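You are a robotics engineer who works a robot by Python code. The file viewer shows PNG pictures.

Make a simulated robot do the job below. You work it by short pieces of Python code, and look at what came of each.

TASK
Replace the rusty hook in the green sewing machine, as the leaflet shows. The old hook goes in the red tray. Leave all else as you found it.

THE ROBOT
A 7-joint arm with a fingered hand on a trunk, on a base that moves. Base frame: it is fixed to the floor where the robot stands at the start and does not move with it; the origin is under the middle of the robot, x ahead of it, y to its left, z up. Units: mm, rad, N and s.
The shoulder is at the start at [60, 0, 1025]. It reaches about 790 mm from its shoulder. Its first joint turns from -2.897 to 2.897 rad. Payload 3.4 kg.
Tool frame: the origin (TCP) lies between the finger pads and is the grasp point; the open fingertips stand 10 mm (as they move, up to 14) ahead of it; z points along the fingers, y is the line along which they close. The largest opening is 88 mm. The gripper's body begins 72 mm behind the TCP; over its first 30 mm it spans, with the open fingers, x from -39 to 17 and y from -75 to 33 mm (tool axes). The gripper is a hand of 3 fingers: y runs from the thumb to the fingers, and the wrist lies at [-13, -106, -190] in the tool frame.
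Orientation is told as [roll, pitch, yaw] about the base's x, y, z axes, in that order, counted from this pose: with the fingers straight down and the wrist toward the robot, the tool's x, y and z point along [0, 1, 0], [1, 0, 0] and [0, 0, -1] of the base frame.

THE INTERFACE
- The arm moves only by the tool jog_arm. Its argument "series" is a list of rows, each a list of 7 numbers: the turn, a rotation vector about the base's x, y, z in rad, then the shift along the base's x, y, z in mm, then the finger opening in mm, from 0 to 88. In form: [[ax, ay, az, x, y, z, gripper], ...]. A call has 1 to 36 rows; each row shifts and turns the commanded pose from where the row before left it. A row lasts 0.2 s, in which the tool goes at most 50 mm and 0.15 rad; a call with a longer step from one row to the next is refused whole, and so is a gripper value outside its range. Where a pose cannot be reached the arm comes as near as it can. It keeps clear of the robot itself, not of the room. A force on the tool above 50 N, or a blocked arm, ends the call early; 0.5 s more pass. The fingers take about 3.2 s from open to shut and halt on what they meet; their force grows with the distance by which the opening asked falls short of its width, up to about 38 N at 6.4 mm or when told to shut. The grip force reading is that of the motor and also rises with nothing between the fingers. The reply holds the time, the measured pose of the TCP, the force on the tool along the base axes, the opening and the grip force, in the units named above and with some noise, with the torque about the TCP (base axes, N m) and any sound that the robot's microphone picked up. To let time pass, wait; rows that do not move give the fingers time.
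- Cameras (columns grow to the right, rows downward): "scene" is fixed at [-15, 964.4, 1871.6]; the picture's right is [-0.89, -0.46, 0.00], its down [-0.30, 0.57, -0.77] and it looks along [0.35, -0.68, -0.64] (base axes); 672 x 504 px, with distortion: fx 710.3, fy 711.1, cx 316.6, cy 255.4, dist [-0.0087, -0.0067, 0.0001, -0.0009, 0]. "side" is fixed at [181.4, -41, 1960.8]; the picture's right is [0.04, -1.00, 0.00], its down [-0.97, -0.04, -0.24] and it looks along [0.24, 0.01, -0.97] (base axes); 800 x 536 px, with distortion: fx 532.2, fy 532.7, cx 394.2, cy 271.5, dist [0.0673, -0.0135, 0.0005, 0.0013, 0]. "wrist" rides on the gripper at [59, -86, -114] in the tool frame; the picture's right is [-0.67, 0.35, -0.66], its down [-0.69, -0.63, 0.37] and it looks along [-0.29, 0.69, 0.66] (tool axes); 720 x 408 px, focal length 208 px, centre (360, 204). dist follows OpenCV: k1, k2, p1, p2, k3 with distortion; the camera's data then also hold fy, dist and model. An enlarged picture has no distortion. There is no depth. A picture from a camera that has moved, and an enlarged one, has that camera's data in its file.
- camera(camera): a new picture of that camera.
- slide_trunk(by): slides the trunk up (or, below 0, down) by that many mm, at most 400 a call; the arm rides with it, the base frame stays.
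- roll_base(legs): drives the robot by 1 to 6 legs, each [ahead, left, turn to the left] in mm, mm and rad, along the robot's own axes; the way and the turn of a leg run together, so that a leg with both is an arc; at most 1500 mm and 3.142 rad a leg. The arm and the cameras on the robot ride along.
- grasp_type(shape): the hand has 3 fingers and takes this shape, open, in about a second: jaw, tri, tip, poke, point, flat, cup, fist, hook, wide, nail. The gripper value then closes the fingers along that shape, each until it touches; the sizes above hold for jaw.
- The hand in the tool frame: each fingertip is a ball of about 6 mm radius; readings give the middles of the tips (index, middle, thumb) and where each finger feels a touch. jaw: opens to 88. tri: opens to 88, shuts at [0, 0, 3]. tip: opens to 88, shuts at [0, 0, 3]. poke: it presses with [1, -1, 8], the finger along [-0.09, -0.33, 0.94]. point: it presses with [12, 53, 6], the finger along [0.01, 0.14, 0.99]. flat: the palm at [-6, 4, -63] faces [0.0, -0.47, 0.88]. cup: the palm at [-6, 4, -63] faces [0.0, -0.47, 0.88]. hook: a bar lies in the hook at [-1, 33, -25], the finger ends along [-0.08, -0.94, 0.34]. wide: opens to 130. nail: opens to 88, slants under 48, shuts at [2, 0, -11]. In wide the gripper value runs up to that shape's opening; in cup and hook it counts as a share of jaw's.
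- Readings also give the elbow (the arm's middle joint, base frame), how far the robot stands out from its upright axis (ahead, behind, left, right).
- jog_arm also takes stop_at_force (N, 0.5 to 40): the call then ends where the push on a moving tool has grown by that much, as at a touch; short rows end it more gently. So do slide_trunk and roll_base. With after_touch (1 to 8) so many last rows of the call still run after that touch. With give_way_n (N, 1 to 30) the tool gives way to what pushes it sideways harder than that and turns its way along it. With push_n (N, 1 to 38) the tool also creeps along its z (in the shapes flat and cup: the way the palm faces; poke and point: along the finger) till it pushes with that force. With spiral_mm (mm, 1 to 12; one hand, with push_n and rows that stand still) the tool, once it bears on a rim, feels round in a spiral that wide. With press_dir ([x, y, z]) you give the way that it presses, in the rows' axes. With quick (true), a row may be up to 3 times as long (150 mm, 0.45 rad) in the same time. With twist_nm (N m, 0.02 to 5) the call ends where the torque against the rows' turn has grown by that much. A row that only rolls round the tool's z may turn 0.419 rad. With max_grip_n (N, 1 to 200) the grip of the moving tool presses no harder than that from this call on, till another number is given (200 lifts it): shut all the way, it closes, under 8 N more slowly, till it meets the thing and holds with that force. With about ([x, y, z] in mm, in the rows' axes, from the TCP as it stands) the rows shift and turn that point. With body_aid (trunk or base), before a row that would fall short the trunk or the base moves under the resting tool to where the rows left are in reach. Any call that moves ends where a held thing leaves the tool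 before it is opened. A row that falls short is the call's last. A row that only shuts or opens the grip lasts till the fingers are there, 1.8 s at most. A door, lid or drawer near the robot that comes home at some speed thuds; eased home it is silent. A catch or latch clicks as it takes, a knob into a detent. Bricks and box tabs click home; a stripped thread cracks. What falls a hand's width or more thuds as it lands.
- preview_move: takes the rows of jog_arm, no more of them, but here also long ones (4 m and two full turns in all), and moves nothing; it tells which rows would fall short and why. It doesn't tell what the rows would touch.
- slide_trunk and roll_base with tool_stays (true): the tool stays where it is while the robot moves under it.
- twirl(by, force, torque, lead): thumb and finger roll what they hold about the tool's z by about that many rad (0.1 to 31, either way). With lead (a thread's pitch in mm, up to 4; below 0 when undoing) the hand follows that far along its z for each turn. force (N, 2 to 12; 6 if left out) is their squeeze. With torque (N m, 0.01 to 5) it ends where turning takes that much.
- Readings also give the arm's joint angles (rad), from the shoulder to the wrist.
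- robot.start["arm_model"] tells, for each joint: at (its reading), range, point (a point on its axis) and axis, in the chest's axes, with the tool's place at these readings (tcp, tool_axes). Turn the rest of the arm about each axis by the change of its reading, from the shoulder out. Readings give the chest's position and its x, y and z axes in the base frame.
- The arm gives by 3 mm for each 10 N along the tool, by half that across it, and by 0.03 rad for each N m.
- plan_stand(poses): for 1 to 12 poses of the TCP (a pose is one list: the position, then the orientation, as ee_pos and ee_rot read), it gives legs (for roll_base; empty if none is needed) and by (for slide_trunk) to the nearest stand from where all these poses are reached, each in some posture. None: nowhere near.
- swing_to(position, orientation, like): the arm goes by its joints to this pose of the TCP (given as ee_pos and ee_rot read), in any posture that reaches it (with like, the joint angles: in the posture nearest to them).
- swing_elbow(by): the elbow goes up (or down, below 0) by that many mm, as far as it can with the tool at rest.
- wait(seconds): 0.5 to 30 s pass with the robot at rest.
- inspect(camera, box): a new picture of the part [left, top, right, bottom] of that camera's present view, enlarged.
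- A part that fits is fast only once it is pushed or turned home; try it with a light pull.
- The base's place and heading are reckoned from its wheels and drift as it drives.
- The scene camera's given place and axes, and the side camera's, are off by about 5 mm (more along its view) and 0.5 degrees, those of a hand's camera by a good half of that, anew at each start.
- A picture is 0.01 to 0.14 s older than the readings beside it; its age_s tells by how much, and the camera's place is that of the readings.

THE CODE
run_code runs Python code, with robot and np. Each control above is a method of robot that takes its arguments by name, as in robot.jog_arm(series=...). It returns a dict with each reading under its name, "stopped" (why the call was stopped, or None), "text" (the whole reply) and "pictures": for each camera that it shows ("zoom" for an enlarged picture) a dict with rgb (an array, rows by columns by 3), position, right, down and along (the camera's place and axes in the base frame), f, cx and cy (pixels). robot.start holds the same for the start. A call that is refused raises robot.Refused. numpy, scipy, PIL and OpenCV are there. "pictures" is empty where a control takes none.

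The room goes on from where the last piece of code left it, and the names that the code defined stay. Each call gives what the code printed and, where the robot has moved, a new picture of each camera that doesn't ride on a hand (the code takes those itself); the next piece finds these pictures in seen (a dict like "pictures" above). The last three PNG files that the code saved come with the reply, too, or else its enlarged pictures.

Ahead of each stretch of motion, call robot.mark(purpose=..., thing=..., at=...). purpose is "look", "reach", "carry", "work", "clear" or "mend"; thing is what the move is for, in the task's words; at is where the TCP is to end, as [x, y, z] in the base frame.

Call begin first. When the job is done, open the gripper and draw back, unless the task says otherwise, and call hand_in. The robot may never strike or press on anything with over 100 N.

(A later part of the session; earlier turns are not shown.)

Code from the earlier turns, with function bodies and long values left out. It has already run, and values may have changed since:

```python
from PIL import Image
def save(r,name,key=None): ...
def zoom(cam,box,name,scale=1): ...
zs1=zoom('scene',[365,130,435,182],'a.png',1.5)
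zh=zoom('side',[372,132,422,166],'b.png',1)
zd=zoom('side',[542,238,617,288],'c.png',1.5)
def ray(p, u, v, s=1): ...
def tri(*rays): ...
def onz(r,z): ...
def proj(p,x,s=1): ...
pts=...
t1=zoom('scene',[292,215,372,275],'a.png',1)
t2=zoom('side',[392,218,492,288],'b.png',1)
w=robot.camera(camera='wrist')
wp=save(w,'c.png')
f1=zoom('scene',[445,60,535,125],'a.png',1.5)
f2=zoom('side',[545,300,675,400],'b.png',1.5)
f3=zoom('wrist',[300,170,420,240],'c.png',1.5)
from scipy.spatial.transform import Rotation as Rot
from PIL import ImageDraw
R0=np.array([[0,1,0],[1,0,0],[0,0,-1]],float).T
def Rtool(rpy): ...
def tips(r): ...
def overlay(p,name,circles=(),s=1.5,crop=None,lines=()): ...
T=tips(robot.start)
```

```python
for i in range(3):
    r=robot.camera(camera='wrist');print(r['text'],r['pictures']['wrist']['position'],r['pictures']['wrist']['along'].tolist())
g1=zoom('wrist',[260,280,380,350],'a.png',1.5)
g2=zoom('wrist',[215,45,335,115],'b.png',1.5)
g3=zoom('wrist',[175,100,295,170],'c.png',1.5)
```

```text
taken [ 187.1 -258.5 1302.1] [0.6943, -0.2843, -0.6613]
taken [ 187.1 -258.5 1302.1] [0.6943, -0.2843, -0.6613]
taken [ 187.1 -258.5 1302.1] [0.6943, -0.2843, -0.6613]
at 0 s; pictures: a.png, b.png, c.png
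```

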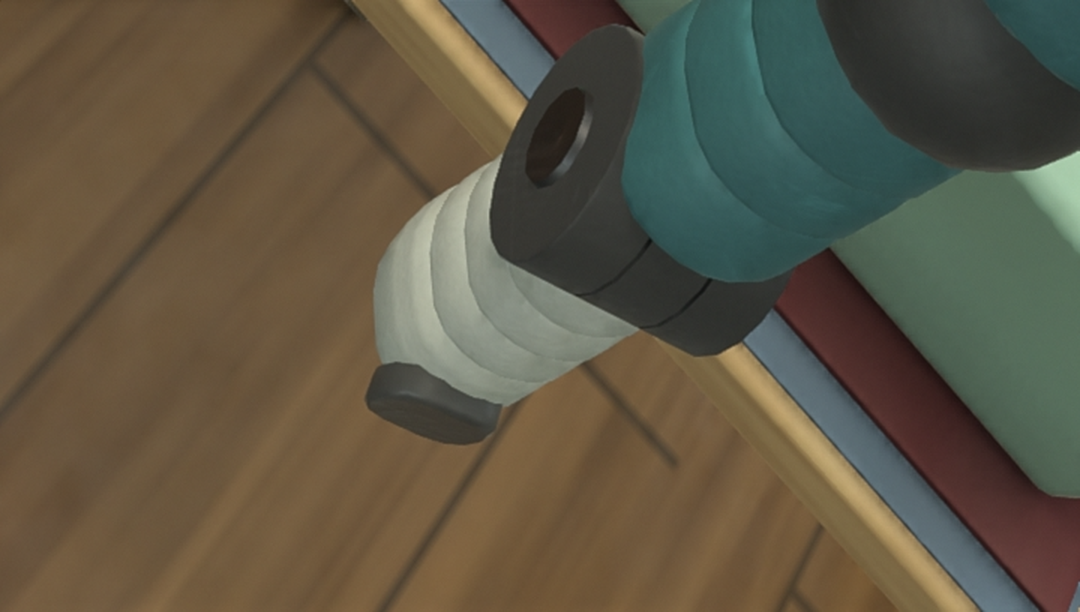

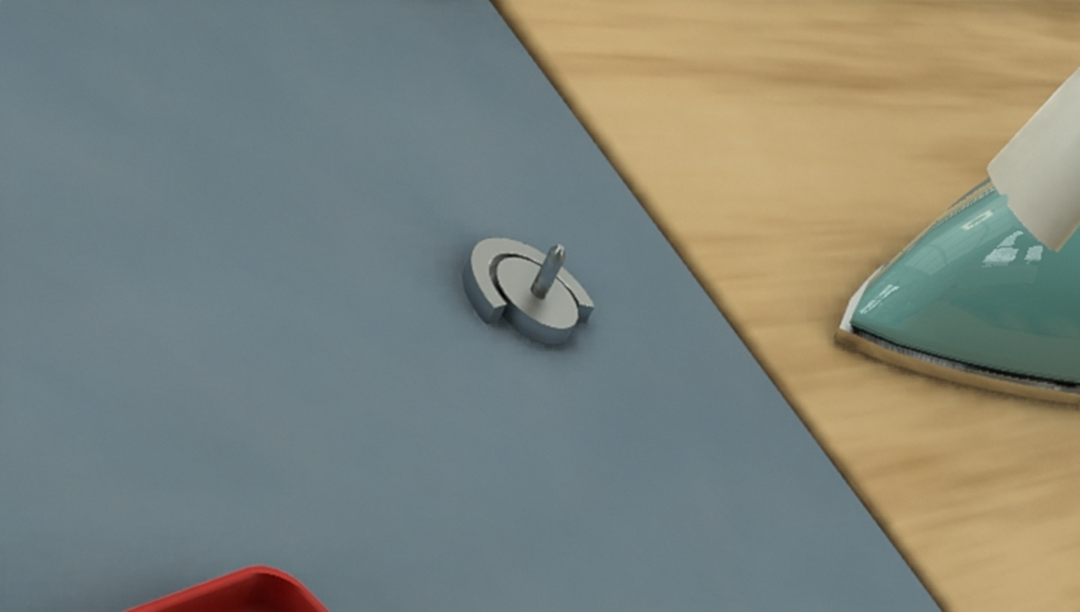

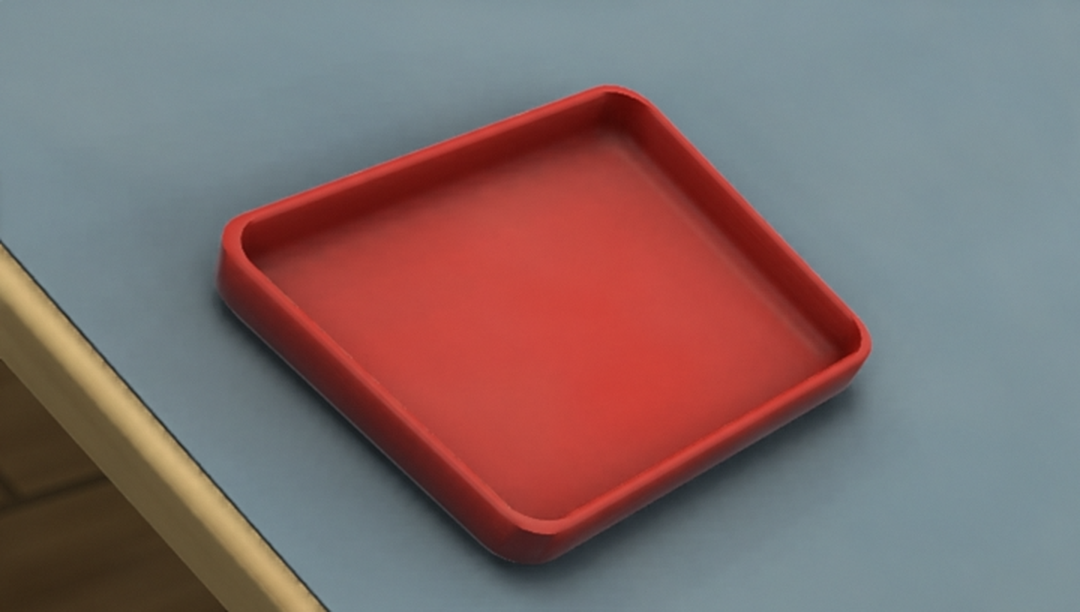

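```python
from scipy.optimize import least_squares
OBS=[]  # (cam, pic, name, u,v (native px), sigma px)
KNOWN={}
def add(cam,p,name,uv,s=1.5,sig=1.5):
    OBS.append((cam,{k:v for k,v in p.items() if k!='rgb'},name,(uv[0]+.5)/s-.5,(uv[1]+.5)/s-.5,sig/s))
CAL={'scene':np.zeros(6),'side':np.zeros(6),'wrist':np.zeros(6)}
def fix(cam,p,c=None):
    c=CAL[cam] if c is None else c
    M=np.array([p['right'],p['down'],p['along']],float).T
    U,_,Vt=np.linalg.svd(M);M=U@Vt
    M2=M@Rot.from_rotvec(c[3:]).as_matrix()
    q=dict(p);q['position']=np.array(p['position'])+M@c[:3];q['right'],q['down'],q['along']=M2.T
    return q
PTS={}
EXTRA=[]
def BA(verbose=True):
    names=sorted({o[2] for o in OBS})
    x0=[]
    for n in names:
        if n in KNOWN: x0.append(KNOWN[n][0])
        elif n in PTS: x0.append(PTS[n])
        else: x0.append(tri(*[ray(fix(o[0],o[1]),o[3],o[4]) for o in OBS if o[2]==n])[0])
    cams=['scene','side','wrist']
    x0=np.concatenate([np.concatenate([CAL[c] for c in cams]),np.ravel(x0)])
    def res(x):
        C={c:x[6*i:6*i+6] for i,c in enumerate(cams)};P=dict(zip(names,x[18:].reshape(-1,3)))
        r=[]
        for cam,p,n,u,v,sig in OBS:
            r+=list((proj(fix(cam,p,C[cam]),P[n])-[u,v])/sig)
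        for c in cams:
            k=.6 if c=='wrist' else 1
            r+=list(C[c]/(k*np.array([4,4,7,.007,.007,.007])))
        for n in names:
            if n in KNOWN: r+=list((P[n]-KNOWN[n][0])/KNOWN[n][1])
        for f in EXTRA: r+=list(np.ravel(f(P)))
        return np.array(r)
    s=least_squares(res,x0,x_scale='jac')
    cov=np.linalg.inv(s.jac.T@s.jac);sd=np.sqrt(np.diag(cov))
    for i,c in enumerate(cams): CAL[c]=s.x[6*i:6*i+6]
    PTS.update(dict(zip(names,s.x[18:].reshape(-1,3))))
    if verbose:
        print('cost',s.cost,len(s.fun)-len(s.x))
        for c in cams: print(c,CAL[c][:3],np.degrees(CAL[c][3:]))
        for i,n in enumerate(names): print(n,PTS[n].round(1),sd[18+3*i:21+3*i].round(1))
        for i,o in enumerate(OBS):
            if np.abs(s.fun[2*i:2*i+2]).max()>2: print('  big',o[0],o[2],s.fun[2*i:2*i+2])
for k,(a_,b_) in pts.items():
    sg=1.5 if k.startswith('nut') else 2.5
    add('scene',zs1,k,a_,sig=sg);add('side',zd,k,b_,sig=sg)
for k,uv in dict(nutL=(317,203),nutR=(530,475),pin=(425,340),latch=(437,373),redL=(431,286),redR=(463,324)).items(): add('wrist',f3,k,uv,sig=2)
add('side',zh,'hpin',(422,199),1);add('wrist',g2,'hpin',(558,248),sig=2)
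add('side',zh,'hA',(414,405),1);add('wrist',g2,'hA',(493,309),sig=2)
add('side',zh,'hB',(494,148),1);add('wrist',g2,'hB',(594,307),sig=2)
for n,t in zip(('i0','m0','t0'),T): KNOWN[n]=(t,0.5)
add('scene',f1,'i0',(160,513),sig=3);add('side',f2,'i0',(436,165),sig=3);add('wrist',f3,'i0',(575,266),sig=5)
add('wrist',f3,'m0',(664,358),sig=5)
add('scene',f1,'t0',(707,619),sig=3);add('side',f2,'t0',(496,728),sig=3);add('wrist',g1,'t0',(478,300),sig=12)
BA()
m1=zoom('scene',[295,140,425,230],'a.png',1.5)
m2=zoom('side',[480,160,720,320],'b.png',1.5)
m3=zoom('wrist',[255,160,415,250],'c.png',1.5)
```

```text
cost 6.876067637394848 35
scene [-0.113  0.338 -2.369] [-0.177  0.031  0.05 ]
side [-0.499 -2.344  2.8  ] [ 0.382 -0.345  0.024]
wrist [ 2.891 -3.155  0.247] [ 0.041  0.17  -0.124]
hA [719.5 -19.7 885.8] [3.  1.9 3.2]
hB [758.6 -29.3 886.5] [3.2 1.9 3.3]
hpin [740.3 -19.9 905.7] [3.1 1.9 3.1]
i0 [ 322.6 -311.5 1186. ] [0.4 0.4 0.4]
latch [ 461.8 -373.9 1008. ] [1.2 1.2 1.6]
m0 [ 323.5 -325.9 1186. ] [0.5 0.4 0.5]
nutL [ 470.2 -326.8 1010.4] [1.1 1.  1.5]
nutR [ 456.6 -405.3 1010.8] [1.1 1.2 1.6]
pin [ 463.4 -365.9 1011.5] [1.2 1.1 1.6]
redL [ 487.3 -363.9 1000.3] [1.3 1.2 1.7]
redR [ 485.  -375.5 1000.9] [1.3 1.2 1.7]
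t0 [ 223.5 -316.3 1187.5] [0.4 0.4 0.5]
at 0 s; pictures: a.png, b.png, c.png
```

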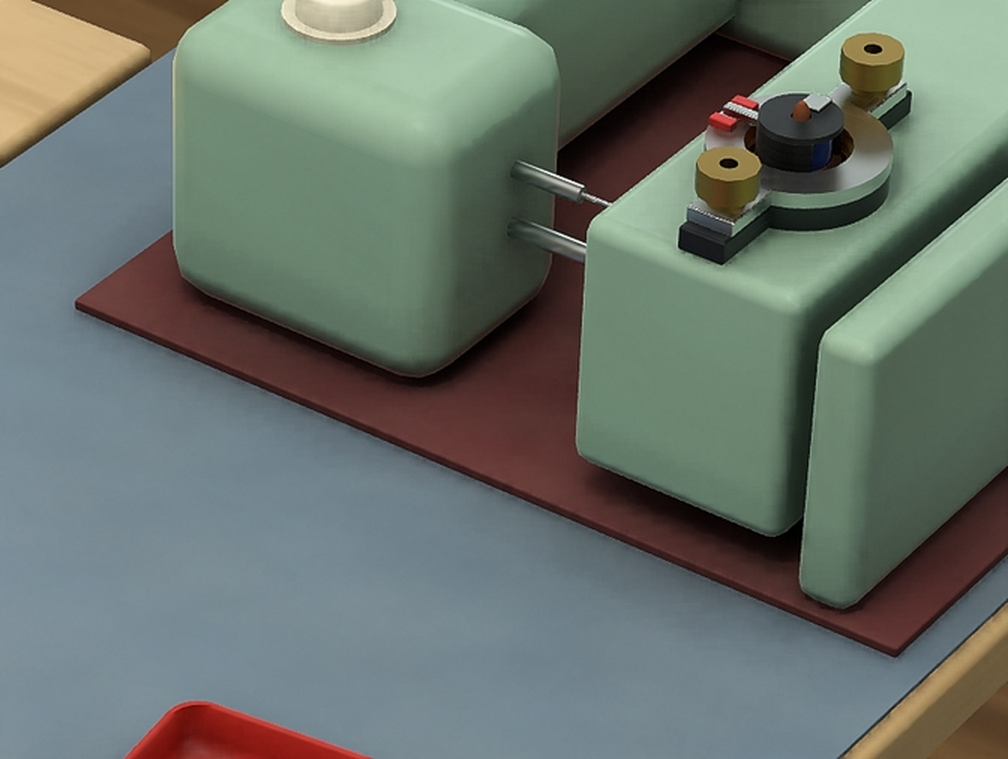

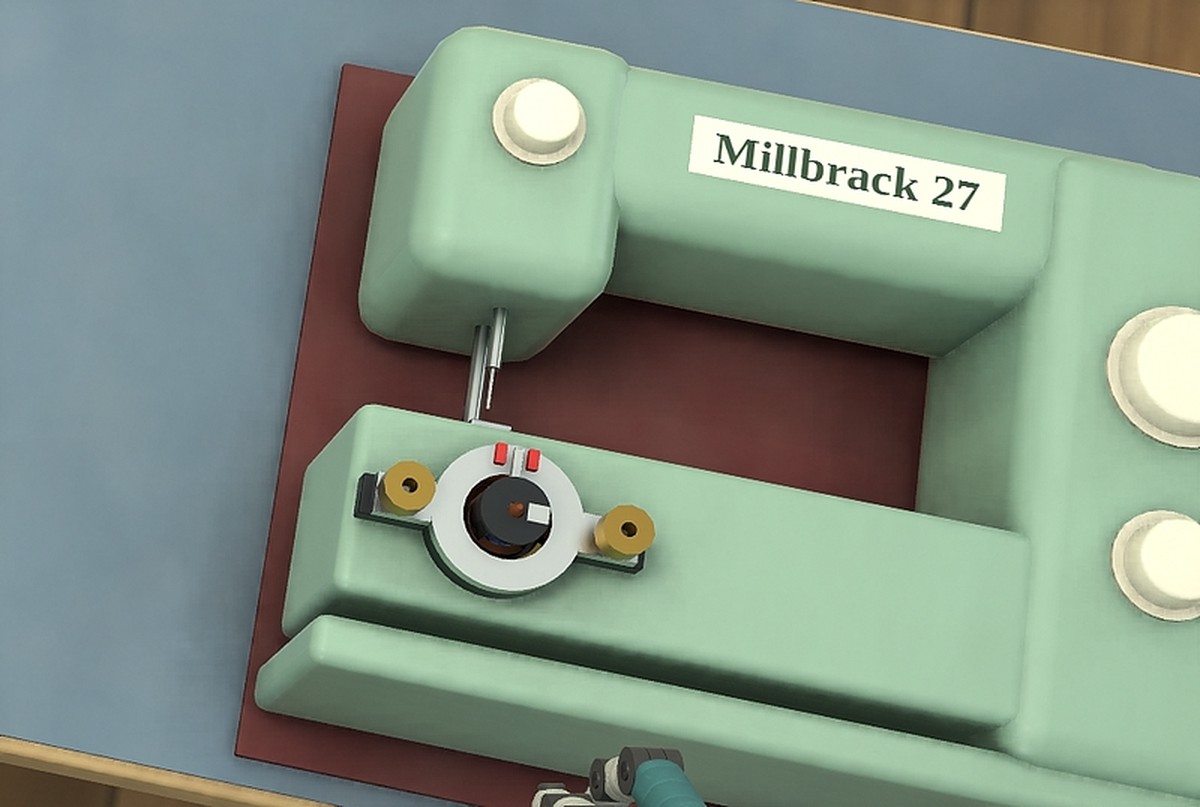

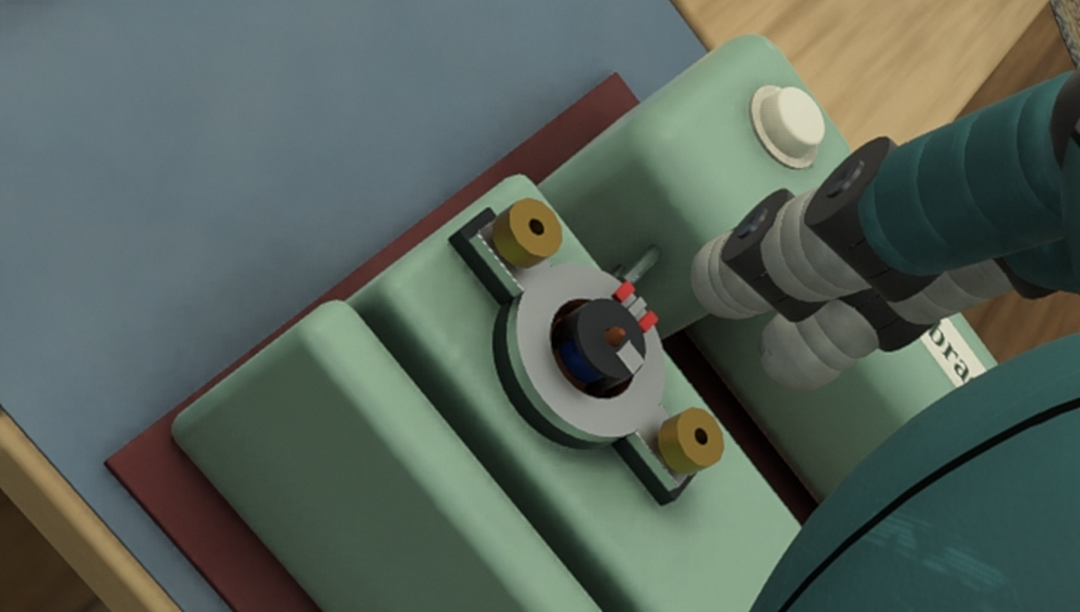

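```python
for n,a_,b_,c_ in (('matA',(75,302),(343,64),(616,72)),('matB',(897,652),(235,752),(104,461))):
    add('scene',m1,n,a_);add('side',m2,n,b_);add('wrist',m3,n,c_)
for n,a_,b_ in (('earLn',(352,503),(168,372)),('earLf',(268,476),(186,250)),('earRn',(674,246),(1016,545))):
    add('scene',zs1,n,a_,sig=3);add('side',zd,n,b_,sig=3)
add('side',m2,'knob',(547,111),sig=3);add('wrist',m3,'knob',(799,117),sig=3)
EXTRA.append(lambda P:[(P['nutL'][2]-P['nutR'][2])/.15,(P['matA'][2]-P['matB'][2])/.2,(P['earLn'][2]-P['earRn'][2])/.2,(P['earLn'][2]-P['earLf'][2])/.1,(P['hA'][2]-P['hB'][2])/.1])
BA()
def Z(cam,p,uv,z,s=1.5): return onz(ray(fix(cam,p),*uv,s),z)
def zat(cam,p,uv,xy,s=1.5):
    o,d=ray(fix(cam,p),*uv,s); t=((np.array(xy[:2])-o[:2])@d[:2])/(d[:2]@d[:2]); return o+t*d
zn=PTS['nutL'][2]
D=lambda a,b:float(np.linalg.norm(a-b))
print('nut dia',D(Z('side',zd,(203,290),zn),Z('side',zd,(369,302),zn)), 'hole',D(Z('side',zd,(261,293),zn),Z('side',zd,(311,297),zn)))
zc=PTS['latch'][2]-1
print('case dia',D(Z('side',zd,(509,374),zc),Z('side',zd,(739,376),zc)),Z('side',zd,(624,375),zc),zat('scene',zs1,(479,309),PTS['pin']))
zr=PTS['earLn'][2]
print('ring od',D(Z('side',zd,(356,395),zr),Z('side',zd,(843,397),zr)),'id',D(Z('side',zd,(457,395),zr),Z('side',zd,(742,397),zr)),Z('side',zd,(599.5,396),zr))
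print('ring bottom',zat('scene',zs1,(352,529),PTS['earLn']))
b=Z('scene',zs1,(336,541),zr-4);print(b,zat('scene',zs1,(335,584),b))
e=Z('scene',zs1,(342,429),zn);print(e,zat('scene',zs1,(340,479),e))
print('hook od',D(Z('side',zh,(272,268),886,1),Z('side',zh,(422,268),886,1))*2,'disc',D(Z('side',zh,(328,266),886,1),Z('side',zh,(517,266),886,1)),'pin',D(Z('side',zh,(404,230),897,1),Z('side',zh,(440,230),897,1)),zat('side',zh,(414,430),PTS['hA'],1),zat('wrist',g2,(488,324),PTS['hA']))
print('tray',Z('side',t2,(362,260),895,1),Z('scene',t1,(342,245),895,1),[Z('side',t2,u,895,1) for u in ((215,38),(545,62),(520,490),(182,462))])
```

```text
cost 9.572906031140862 50
scene [ 0.197 -0.707 -1.484] [-0.207  0.024  0.087]
side [-1.717 -3.445  2.587] [ 0.292 -0.282 -0.02 ]
wrist [ 3.1   -3.342 -0.237] [-0.002  0.124 -0.155]
earLf [ 478.8 -319.2  997.7] [1.2 1.1 1.3]
earLn [ 464.  -316.9  997.7] [1.1 1.  1.3]
earRn [ 447.4 -412.9  997.7] [1.1 1.2 1.3]
hA [718.5 -19.6 886.1] [2.7 1.8 2.7]
hB [758.  -29.1 886.1] [2.9 1.9 2.7]
hpin [739.5 -19.7 905.6] [2.8 1.8 2.7]
i0 [ 322.6 -311.4 1186. ] [0.4 0.4 0.4]
knob [ 627.8 -389.5  993.4] [2.7 1.8 2.9]
latch [ 461.6 -374.  1007.9] [1.1 1.1 1.3]
m0 [ 323.5 -325.9 1186. ] [0.5 0.4 0.5]
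matA [ 696.5 -343.1  883.6] [2.2 1.7 1.9]
matB [ 392.2 -290.9  883.6] [1.1 1.2 1.9]
nutL [ 470.  -326.7 1010.5] [1.1 1.  1.2]
nutR [ 456.5 -405.5 1010.5] [1.1 1.1 1.2]
pin [ 463.3 -366.  1011.4] [1.1 1.1 1.3]
redL [ 487.1 -364.  1000.2] [1.2 1.1 1.4]
redR [ 484.8 -375.6 1000.8] [1.2 1.1 1.4]
t0 [ 223.5 -316.4 1187.5] [0.4 0.4 0.4]
nut dia 18.818123582381915 hole 5.668483628870724
case dia 26.15429741626334 [ 463.114 -365.916 1006.926] [ 463.251 -366.003 1006.834]
ring od 55.901792428548525 id 32.70682923974121 [ 463.171 -366.153  997.724]
ring bottom [ 463.564 -317.018  993.409]
[ 464.282 -312.232  993.724] [ 463.95  -312.356  985.743]
[ 466.79  -317.804 1010.476] [ 466.53  -317.901 1001.293]
hook od 41.54428923574055 disc 26.172198585665264 pin 4.939794216905466 [718.533 -19.578 878.461] [718.804 -20.186 880.089]
tray [ 504.02  -109.691  895.   ] [ 506.548 -117.885  895.   ] [array([565.994, -67.894, 895.   ]), array([ 562.714, -158.589,  895.   ]), array([ 441.711, -153.279,  895.   ]), array([445.688, -62.825, 895.   ])]
at 0 s; pictures: none, as the robot has not moved
```

```python
last=robot.start
LOG=[]
def show(r,full=False):
    global last
    last=r;LOG.append({k:v for k,v in r.items() if k!='pictures'})
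    skip=('elbow','trunk travel','robot x','stands out','chest')
    print(' | '.join(l for l in r['text'].split('\n') if full or not l.startswith(skip)))
    return r
def path_rows(way,yaw=None,grip=None,g0=None,vmax=40,start=None,blend=25,turn_span=(0,1),grip_span=(0,.8),rp=(0,0),nmin=1):
    p0=np.array(last['ee_pos'] if start is None else start[0],float)
    r0=np.array(last['ee_rot'] if start is None else start[1],float)
    P=[p0]+[np.array(w,float) for w in way]
    Q=[P[0]]
    for i in range(1,len(P)-1):
        a=P[i-1]-P[i];b=P[i+1]-P[i];la=np.linalg.norm(a);lb=np.linalg.norm(b)
        A=P[i]+a/la*min(blend,la*.5);B=P[i]+b/lb*min(blend,lb*.5)
        for t in np.linspace(0,1,12): Q.append((1-t)**2*A+2*t*(1-t)*P[i]+t*t*B)
    Q.append(P[-1]);Q=np.array(Q)
    s=np.r_[0,np.cumsum(np.linalg.norm(np.diff(Q,axis=0),axis=1))];L=s[-1]
    rv=np.zeros(3) if yaw is None else (Rot.from_euler('xyz',[rp[0],rp[1],yaw])*Rot.from_euler('xyz',r0).inv()).as_rotvec()
    g0=grip if g0 is None else g0
    for n in range(nmin,37):
        t=np.linspace(0,1,n+1);u=.35*t+.65*(3*t*t-2*t**3)
        X=np.array([np.interp(u*L,s,Q[:,k]) for k in range(3)]).T
        w=np.clip((u-turn_span[0])/(turn_span[1]-turn_span[0]),0,1)
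        if np.linalg.norm(np.diff(X,axis=0),axis=1).max()<=vmax and np.diff(w).max()*np.linalg.norm(rv)<=.135: break
    g=g0+(grip-g0)*np.clip((t-grip_span[0])/(grip_span[1]-grip_span[0]),0,1)
    return [[*map(float,rv*(w[i+1]-w[i])),*map(float,X[i+1]-X[i]),float(g[i+1])] for i in range(n)]
C=np.array([463.2,-366.1]);MY=np.arctan2(-(PTS['nutL'][0]-PTS['nutR'][0]),PTS['nutL'][1]-PTS['nutR'][1]);print(MY)
YC=MY+np.radians(60)
rows=path_rows([[*C,1075],[*C,1035]],YC,36,88)
print(len(rows));print(robot.preview_move(series=rows+[[0,0,0,0,0,-30,36],[0,0,0,0,0,40,36],[0,0,0,20,150,0,36],[0,0,0,0,0,-150,36]])['text'])
print(robot.plan_stand(poses=[[463,-366,1005,0,0,YC],[463,-366,995,0,0,MY],[740,-20,900,0,0,0.6],[740,-20,900,0,0,0.0],[640,-220,888,0,0,MY],[460,-215,893,0,0,YC]]))
```

```text
-0.1695246726309457
9
would fall short: row 6, 7, 8, 9, 10, 11, 12 (row 6: the arm is stretched; short by 10.0 mm and 0.035 rad; another posture of the arm reaches the last pose; with body_aid the robot looks for a place from which the rows are in reach)
fingertips at the last pose, as now bent (base frame): [[511.0, -175.0, 893.0], [523.0, -184.0, 892.0], [452.0, -255.0, 894.0]]
{'stopped': None, 'text': 'legs: [[150.0, -75.0, 0.0]]\nby: 0.0', 'legs': [[150.0, -75.0, 0.0]], 'by': 0.0, 'pictures': {}}
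at 0 s; pictures: scene, side
```

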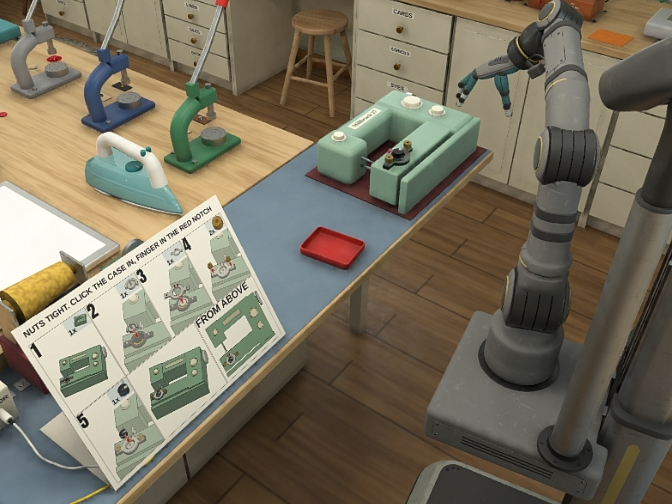

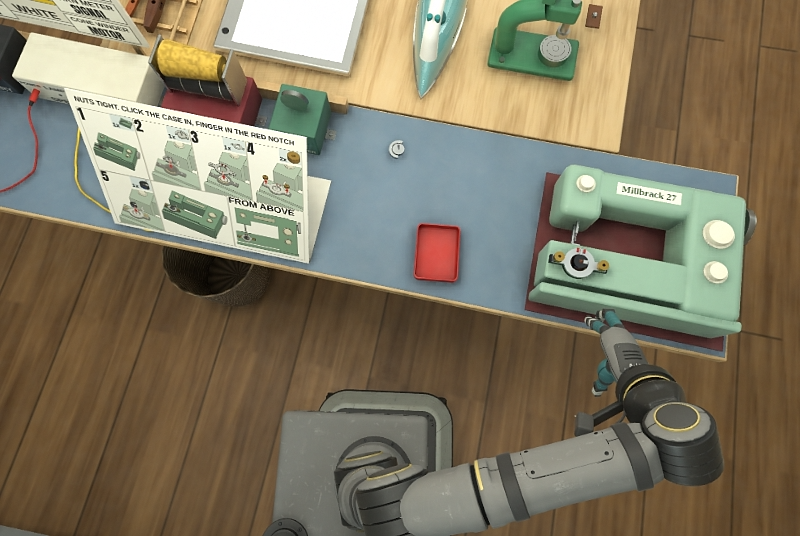

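```python
import cv2
SP=robot.start['pictures']
print({k:v for k,v in SP['side'].items() if k!='rgb'})
DIST={'side':([532.2,532.7,394.2,271.5],[0.0673,-0.0135,0.0005,0.0013,0]),'scene':([710.3,711.1,316.6,255.4],[-0.0087,-0.0067,0.0001,-0.0009,0])}
def fray(cam,u,v):
    k,d=DIST[cam];K=np.array([[k[0],0,k[2]],[0,k[1],k[3]],[0,0,1]])
    x,y=cv2.undistortPoints(np.array([[[u,v]]],float),K,np.array(d))[0,0]
    p=fix(cam,SP[cam]);dd=p['along']+x*p['right']+y*p['down'];return p['position'],dd/np.linalg.norm(dd)
print('platform FL',tri(fray('scene',428,407),fray('side',286,411)),'FR',tri(fray('scene',478,312),fray('side',428,415)))
print('base front',[onz(fray('side',388,392),z) for z in (100,200,300)], [onz(fray('scene',425,465),z) for z in (100,200,300)])
print('leg',onz(fray('scene',357,334),0),'basket',onz(fray('side',215,306),0),onz(fray('side',265,280),300))
print('table edge',[onz(fray('side',*u),880) for u in ((310,276),(520,320),(725,360))])
AM=robot.start['arm_model']
AX=np.array(AM['axis']);PT=np.array(AM['point']);Q0=np.array(AM['at']);RG=np.array(AM['range'])
def FK(q):
    R=np.eye(3);t=np.zeros(3);J=[]
    for i in range(7):
        J.append(R@PT[i]+t)
        Ri=Rot.from_rotvec(AX[i]*(q[i]-Q0[i])).as_matrix();t=t+R@(PT[i]-Ri@PT[i]);R=R@Ri
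    return R@np.array(AM['tcp'])+t,R@np.array(AM['tool_axes']).T,np.array(J)
def IK(p,yaw,base,q0=Q0,h=1024.4):
    tp=np.array(p)-[*base,h];Rt=Rtool([0,0,yaw])
    def f(q):
        x,R,_=FK(q);return np.r_[x-tp,300*Rot.from_matrix(R@Rt.T).as_rotvec(),1.0*(q-q0)]
    s=least_squares(f,q0,bounds=(RG[:,0],RG[:,1]));return s.x,np.linalg.norm(s.fun[:6]),FK(s.x)[2]+[*base,h]
for base in ((130,-100),(130,-180),(110,-220)):
    print(base)
    for p,y in (([463,-366,1005],YC),([463,-366,995],MY),([456,-405,1008],0.2),([740,-20,900],0.8),([740,-20,900],0.2),([620,-220,888],MY),([460,-215,893],YC),([504,-110,900],0)):
        q,e,J=IK(p,y,base)
        o=np.array([181,-41,1961.]);d=np.array(p)-o;d/=np.linalg.norm(d)
        cl=min(np.linalg.norm(np.cross(J[3]+(J[5]-J[3])*t-o,d)) for t in np.linspace(0,1,20))
        print('  ',p,round(y,2),q.round(2),round(e,1),'elbow',J[3].round(),'clear',round(cl))
```

```text
{'position': array([ 181.4,  -41. , 1960.8]), 'right': array([ 0.041, -0.999,  0.   ]), 'down': array([-0.969, -0.04 , -0.244]), 'along': array([ 0.244,  0.01 , -0.97 ]), 'f': 532.2, 'cx': 394.2, 'cy': 271.5, 'fy': 532.7, 'dist': array([ 0.067, -0.013,  0.001,  0.001,  0.   ]), 'model': 'radial', 'age_s': 0.047}
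platform FL (array([172.262, 179.464, 866.206]), [0.6018719595940356, 0.6018719595940712]) FR (array([ 172.369, -102.521,  853.574]), [4.316499801426123, 4.31649980142616])
base front [array([239.443,  -6.926, 100.   ]), array([236.531,  -8.658, 200.   ]), array([233.619, -10.39 , 300.   ])] [array([ 248.637, -219.718,  100.   ]), array([ 233.74 , -152.906,  200.   ]), array([218.844, -86.094, 300.   ])]
leg [ 677.16  -687.317    0.   ] basket [528.273 652.031   0.   ] [565.904 398.562 300.   ]
table edge [array([445.201, 152.937, 880.   ]), array([ 370.998, -282.187,  880.   ]), array([ 310.682, -675.031,  880.   ])]
(130, -100)
   [463, -366, 1005] 0.88 [ 1.24  0.31  0.26  1.6   0.54  1.47 -1.98] 0.0 elbow [ 235. -202. 1263.] clear 86
   [463, -366, 995] -0.17 [ 1.22 -0.08  0.21  2.09  0.71  0.8  -1.26] 0.0 elbow [ 202. -109. 1287.] clear 73
   [456, -405, 1008] 0.2 [ 1.27  0.15  0.16  1.78  0.67  1.12 -1.59] 0.0 elbow [ 218. -169. 1277.] clear 87
   [740, -20, 900] 0.8 [ 0.23  0.72  0.32  1.35  0.4   0.68 -1.09] 0.0 elbow [ 384. -134. 1199.] clear 85
   [740, -20, 900] 0.2 [-0.17  0.57 -0.09  1.56  0.28  0.38 -0.31] 0.0 elbow [ 358.  -74. 1226.] clear 30
   [620, -220, 888] -0.17 [ 0.43  0.24  0.1   2.1   0.47  0.18 -0.61] 0.0 elbow [ 279. -137. 1269.] clear 39
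   [460, -215, 893] 0.88 [ 1.11  0.08  0.34  2.3   0.77  0.98 -2.15] 0.0 elbow [ 225. -141. 1282.] clear 89
   [504, -110, 900] 0 [ 0.98 -0.34  0.82  2.57  1.1   0.35 -1.08] 11.8 elbow [ 175.  -32. 1278.] clear 42
(130, -180)
   [463, -366, 1005] 0.88 [ 1.17  0.06  0.27  1.91  0.63  1.37 -1.97] 0.0 elbow [ 218. -221. 1283.] clear 97
   [463, -366, 995] -0.17 [ 1.19 -0.35  0.31  2.33  0.77  0.77 -1.17] 0.0 elbow [ 179. -122. 1280.] clear 76
   [456, -405, 1008] 0.2 [ 1.21 -0.11  0.19  2.08  0.73  1.05 -1.55] 0.0 elbow [ 199. -183. 1287.] clear 94
   [740, -20, 900] 0.8 [ 0.03  0.73  0.27  1.32  0.35  0.62 -0.91] 0.0 elbow [ 390. -176. 1196.] clear 87
   [740, -20, 900] 0.2 [-0.45  0.63 -0.24  1.47  0.21  0.41 -0.06] 0.0 elbow [ 357. -108. 1215.] clear 30
   [620, -220, 888] -0.17 [-0.24  0.2  -0.36  2.18  0.18  0.14 -0.1 ] 0.1 elbow [ 274. -172. 1274.] clear 39
   [460, -215, 893] 0.88 [ 0.95 -0.11  0.41  2.49  0.94  0.89 -2.09] 0.0 elbow [ 204. -175. 1287.] clear 105
   [504, -110, 900] 0 [ 0.96 -0.56  1.13  2.57  1.14  0.38 -0.73] 6.7 elbow [ 144.  -58. 1253.] clear 45
(110, -220)
   [463, -366, 1005] 0.88 [ 1.1  -0.01  0.31  1.98  0.67  1.31 -1.89] 0.0 elbow [ 194. -243. 1285.] clear 111
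   [463, -366, 995] -0.17 [ 1.16 -0.43  0.42  2.37  0.78  0.73 -1.03] 0.0 elbow [ 152. -142. 1275.] clear 78
   [456, -405, 1008] 0.2 [ 1.15 -0.19  0.26  2.15  0.76  0.99 -1.47] 0.0 elbow [ 172. -201. 1287.] clear 102
   [740, -20, 900] 0.8 [-0.11  0.85  0.2   1.11  0.32  0.67 -0.8 ] 0.0 elbow [ 386. -189. 1172.] clear 87
   [740, -20, 900] 0.2 [-0.52  0.76 -0.28  1.27  0.18  0.49  0.05] 0.0 elbow [ 352. -127. 1190.] clear 30
   [620, -220, 888] -0.17 [-0.61  0.3  -0.64  2.1   0.27  0.17 -0.04] 0.1 elbow [ 266. -178. 1266.] clear 39
   [460, -215, 893] 0.88 [ 0.86 -0.11  0.5   2.49  1.01  0.8  -1.99] 0.0 elbow [ 185. -211. 1287.] clear 116
   [504, -110, 900] 0 [ 1.05 -0.61  1.33  2.48  1.14  0.37 -0.58] 0.0 elbow [ 129.  -80. 1243.] clear 53
at 0 s; pictures: none, as the robot has not moved
```

```python
robot.mark(purpose='reach',thing='bobbin case',at=[463,-366,1007])
show(robot.roll_base(legs=[[85,-90,0]]),True)
show(robot.grasp_type(shape='tip'),True)
def fullpx(cam,x):
    if cam=='wrist':
        p=robot.camera(camera='wrist')['pictures']['wrist'];return proj(fix('wrist',p),x)
    k,d=DIST[cam];p=fix(cam,SP[cam]);q=np.array(x)-p['position'];q=np.array([q@p['right'],q@p['down'],q@p['along']])
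    K=np.array([[k[0],0,k[2]],[0,k[1],k[3]],[0,0,1]])
    return cv2.projectPoints(q[None],np.zeros(3),np.zeros(3),K,np.array(d))[0].ravel()
SZ={'scene':(672,504),'side':(800,536),'wrist':(720,408)}
def look(cam,x,w,name,circles=(),lines=(),s=1.5):
    u=fullpx(cam,x);W,H=SZ[cam];h=w*H/W
    l=int(round(np.clip(u[0]-w/2,0,W-w)));t=int(round(np.clip(u[1]-h/2,0,H-h)))
    p=robot.inspect(camera=cam,box=[l,t,l+int(w),t+int(h)])['pictures']['zoom']
    overlay(fix(cam,p),name,circles,s,lines=lines);return p
T1=tips(last);print(T1)
cs=[(t,6) for t in T1]
h1=look('scene',last['ee_pos'],90,'a.png',cs);h2=look('side',last['ee_pos'],130,'b.png',cs);h3=look('wrist',[*C,1005],120,'c.png',[(PTS['nutL'],3),(PTS['nutR'],3)])
```

```text
clock: 1.5 | ee_pos: [356.9, -406.4, 1187.9] | ee_rot: [0.0, -0.002, 0.001] | force: [0.1, 0.7, 1.0] | torque: [-0.03, -0.02, -0.01] | finger_gap: 87.7 | gripper_force: 0.1 | shape: jaw | fingertips: [[5.2, 49.2, 3.2], [-9.3, 50.2, 2.8], [0.5, -50.1, 1.4]] | joint angles: [1.33, 0.058, 0.08, 1.312, 0.604, 1.545, -1.196] | elbow: [156.7, -135.6, 1281.7] | trunk travel left (down, up): [-498.0, 92.0] | robot x, y, heading: [86.8, -87.0, -0.002] | stands out: [337.0, 278.0, 275.0, 375.0] | chest position: [84.4, -87.9, 1025.3] | chest axes: [[1.0, 0.0002, 0.0005], [-0.0002, 1.0, 0.0001], [-0.0005, -0.0001, 1.0]]
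clock: 2.4 | ee_pos: [356.6, -406.1, 1188.0] | ee_rot: [0.0, -0.002, 0.001] | force: [0.3, 0.2, -0.6] | torque: [-0.01, -0.02, -0.01] | finger_gap: 87.8 | gripper_force: 0.1 | shape: tip | fingertips: [[1.2, 49.0, 1.8], [-8.4, -3.5, -35.0], [0.5, -50.1, 1.4]] | joint angles: [1.33, 0.058, 0.08, 1.312, 0.604, 1.545, -1.196] | elbow: [156.7, -135.6, 1281.7] | trunk travel left (down, up): [-498.0, 92.0] | robot x, y, heading: [86.7, -87.0, -0.002] | stands out: [330.0, 278.0, 275.0, 375.0] | chest position: [84.1, -87.6, 1025.3] | chest axes: [[1.0, 0.0001, 0.0007], [-0.0001, 1.0, -0.0001], [-0.0007, 0.0001, 1.0]]
[[ 405.602 -404.851 1186.298]
 [ 353.038 -414.504 1222.993]
 [ 306.502 -405.65  1186.5  ]]
at 2 s; pictures: scene, side, a.png, b.png, c.png
```

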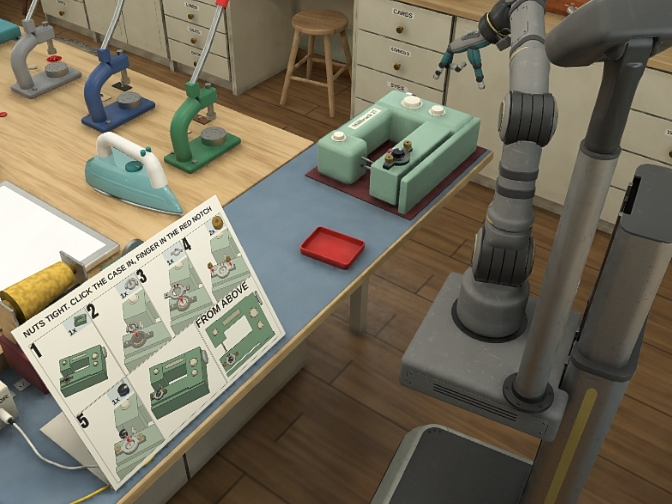

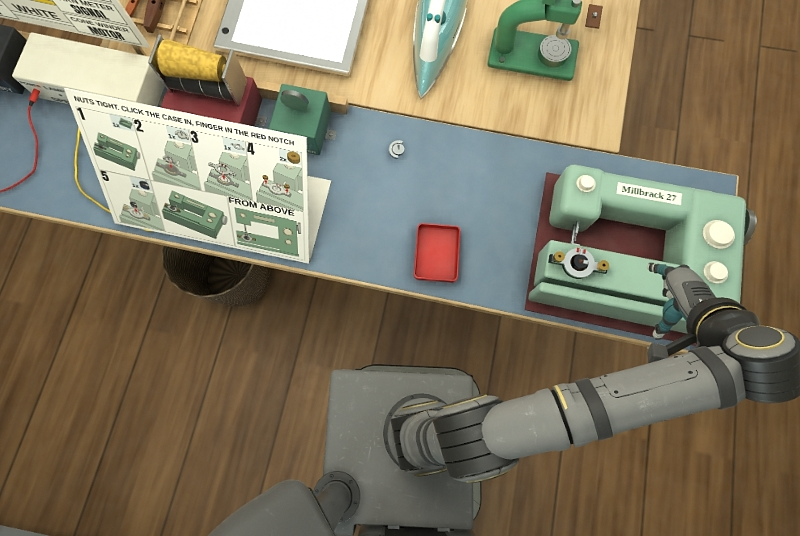

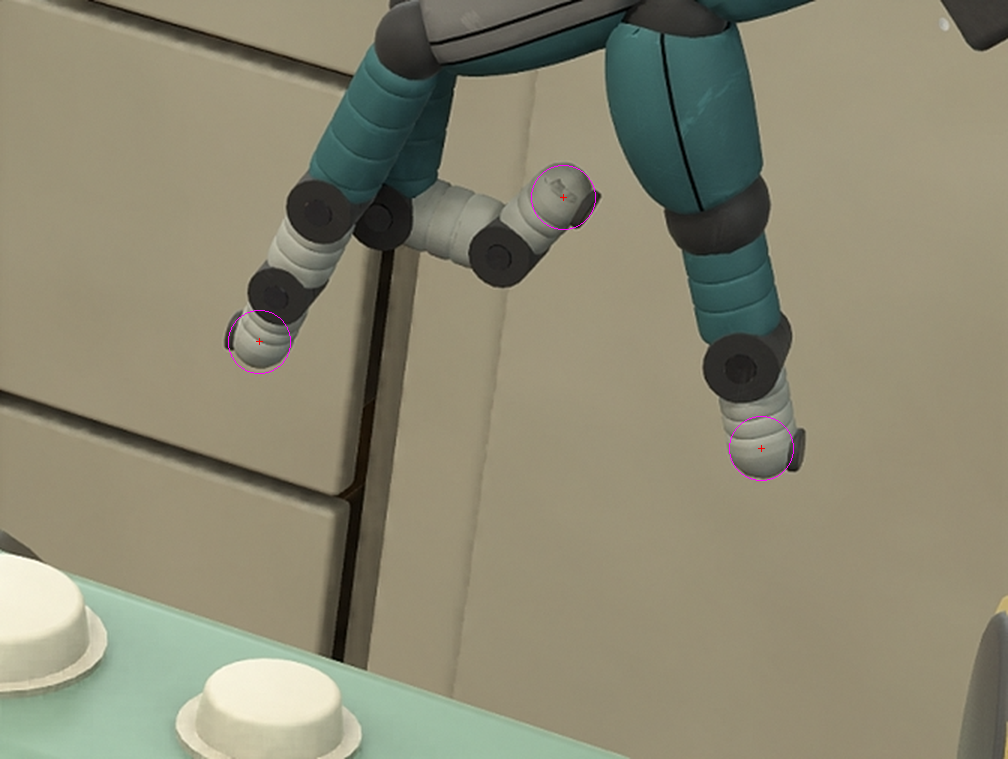

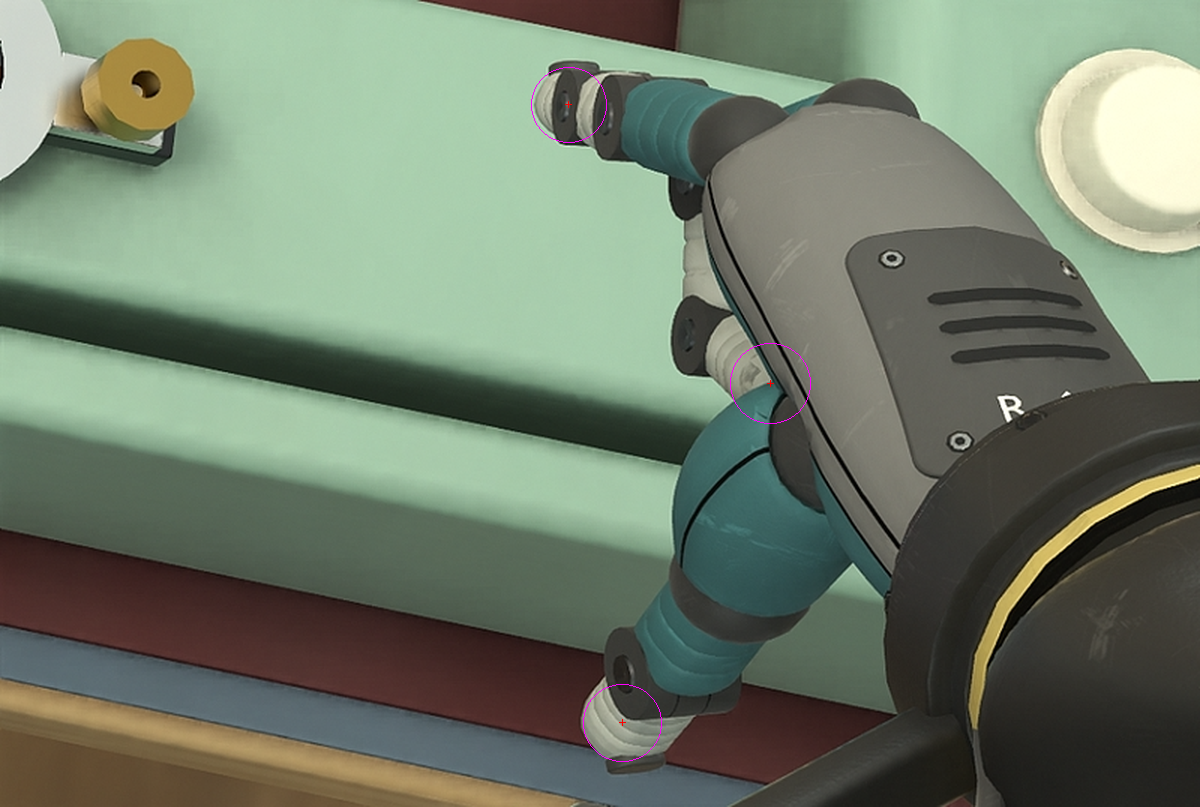

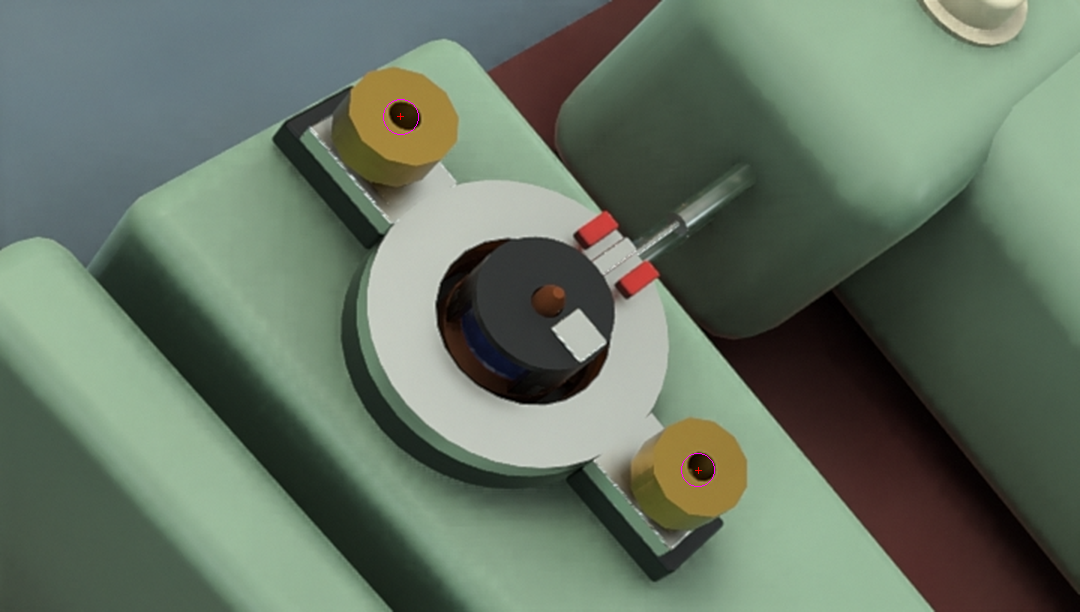

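```python
for n,t in zip(('i1','m1','t1'),T1): KNOWN[n]=(t,0.5)
add('scene',h1,'i1',(262,340),sig=3);add('scene',h1,'m1',(562,195),sig=3);add('scene',h1,'t1',(761,445),sig=3)
add('side',h2,'i1',(569,103),sig=3);add('side',h2,'t1',(624,721),sig=3)
for k,uv in dict(nutL=(404,115),nutR=(701,466),pin=(557,294),latch=(579,335)).items(): add('wrist',h3,k,uv,sig=2)
BA(False);print(PTS['nutL'],PTS['nutR'],PTS['pin'])
C=(PTS['nutL']+PTS['nutR'])[:2]/2
G=88
def go(way,yaw=None,grip=None,opts={},**kw):
    global G
    grip=G if grip is None else grip
    rows=path_rows(way,yaw,grip,G,**kw)
    pv=robot.preview_move(series=rows)['text']
    if 'would fall short' in pv: print(pv);raise Exception('short')
    G=grip
    return show(robot.jog_arm(series=rows,**opts))
YC=MY+np.radians(58)
go([[*C,1065],[*C,1030]],YC,35)
def views(x=None,extra=(),w=(70,75,120)):
    x=np.array(last['ee_pos'])-[0,0,10] if x is None else x
    t=tips(last);cs=[(t[0],5.5),(t[2],6.5)]+list(extra)
    return look('scene',x,w[0],'a.png',cs),look('side',x,w[1],'b.png',cs),look('wrist',x,w[2],'c.png',cs)
v=views([*C,1012],[(PTS['nutL'],3),(PTS['nutR'],3),(PTS['pin'],1)],w=(70,75,160))
```

```text
[ 470.319 -326.559 1009.811] [ 456.982 -405.538 1009.829] [ 463.709 -366.043 1010.561]
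clock: 4.8 | ee_pos: [463.6, -364.7, 1030.3] | ee_rot: [0.002, 0.001, 0.845] | force: [0.6, 0.6, -0.3] | torque: [0.01, -0.02, -0.02] | finger_gap: 34.2 | gripper_force: 0.0 | shape: tip | fingertips: [[-0.3, 23.5, 3.1], [-8.7, -3.0, -39.1], [0.0, -23.5, 2.6]] | joint angles: [1.133, 0.421, 0.248, 1.365, 0.534, 1.506, -1.817] | joints allow a turn about the tool's z of: [3.84, -0.698]
at 5 s; pictures: scene, side, a.png, b.png, c.png
```

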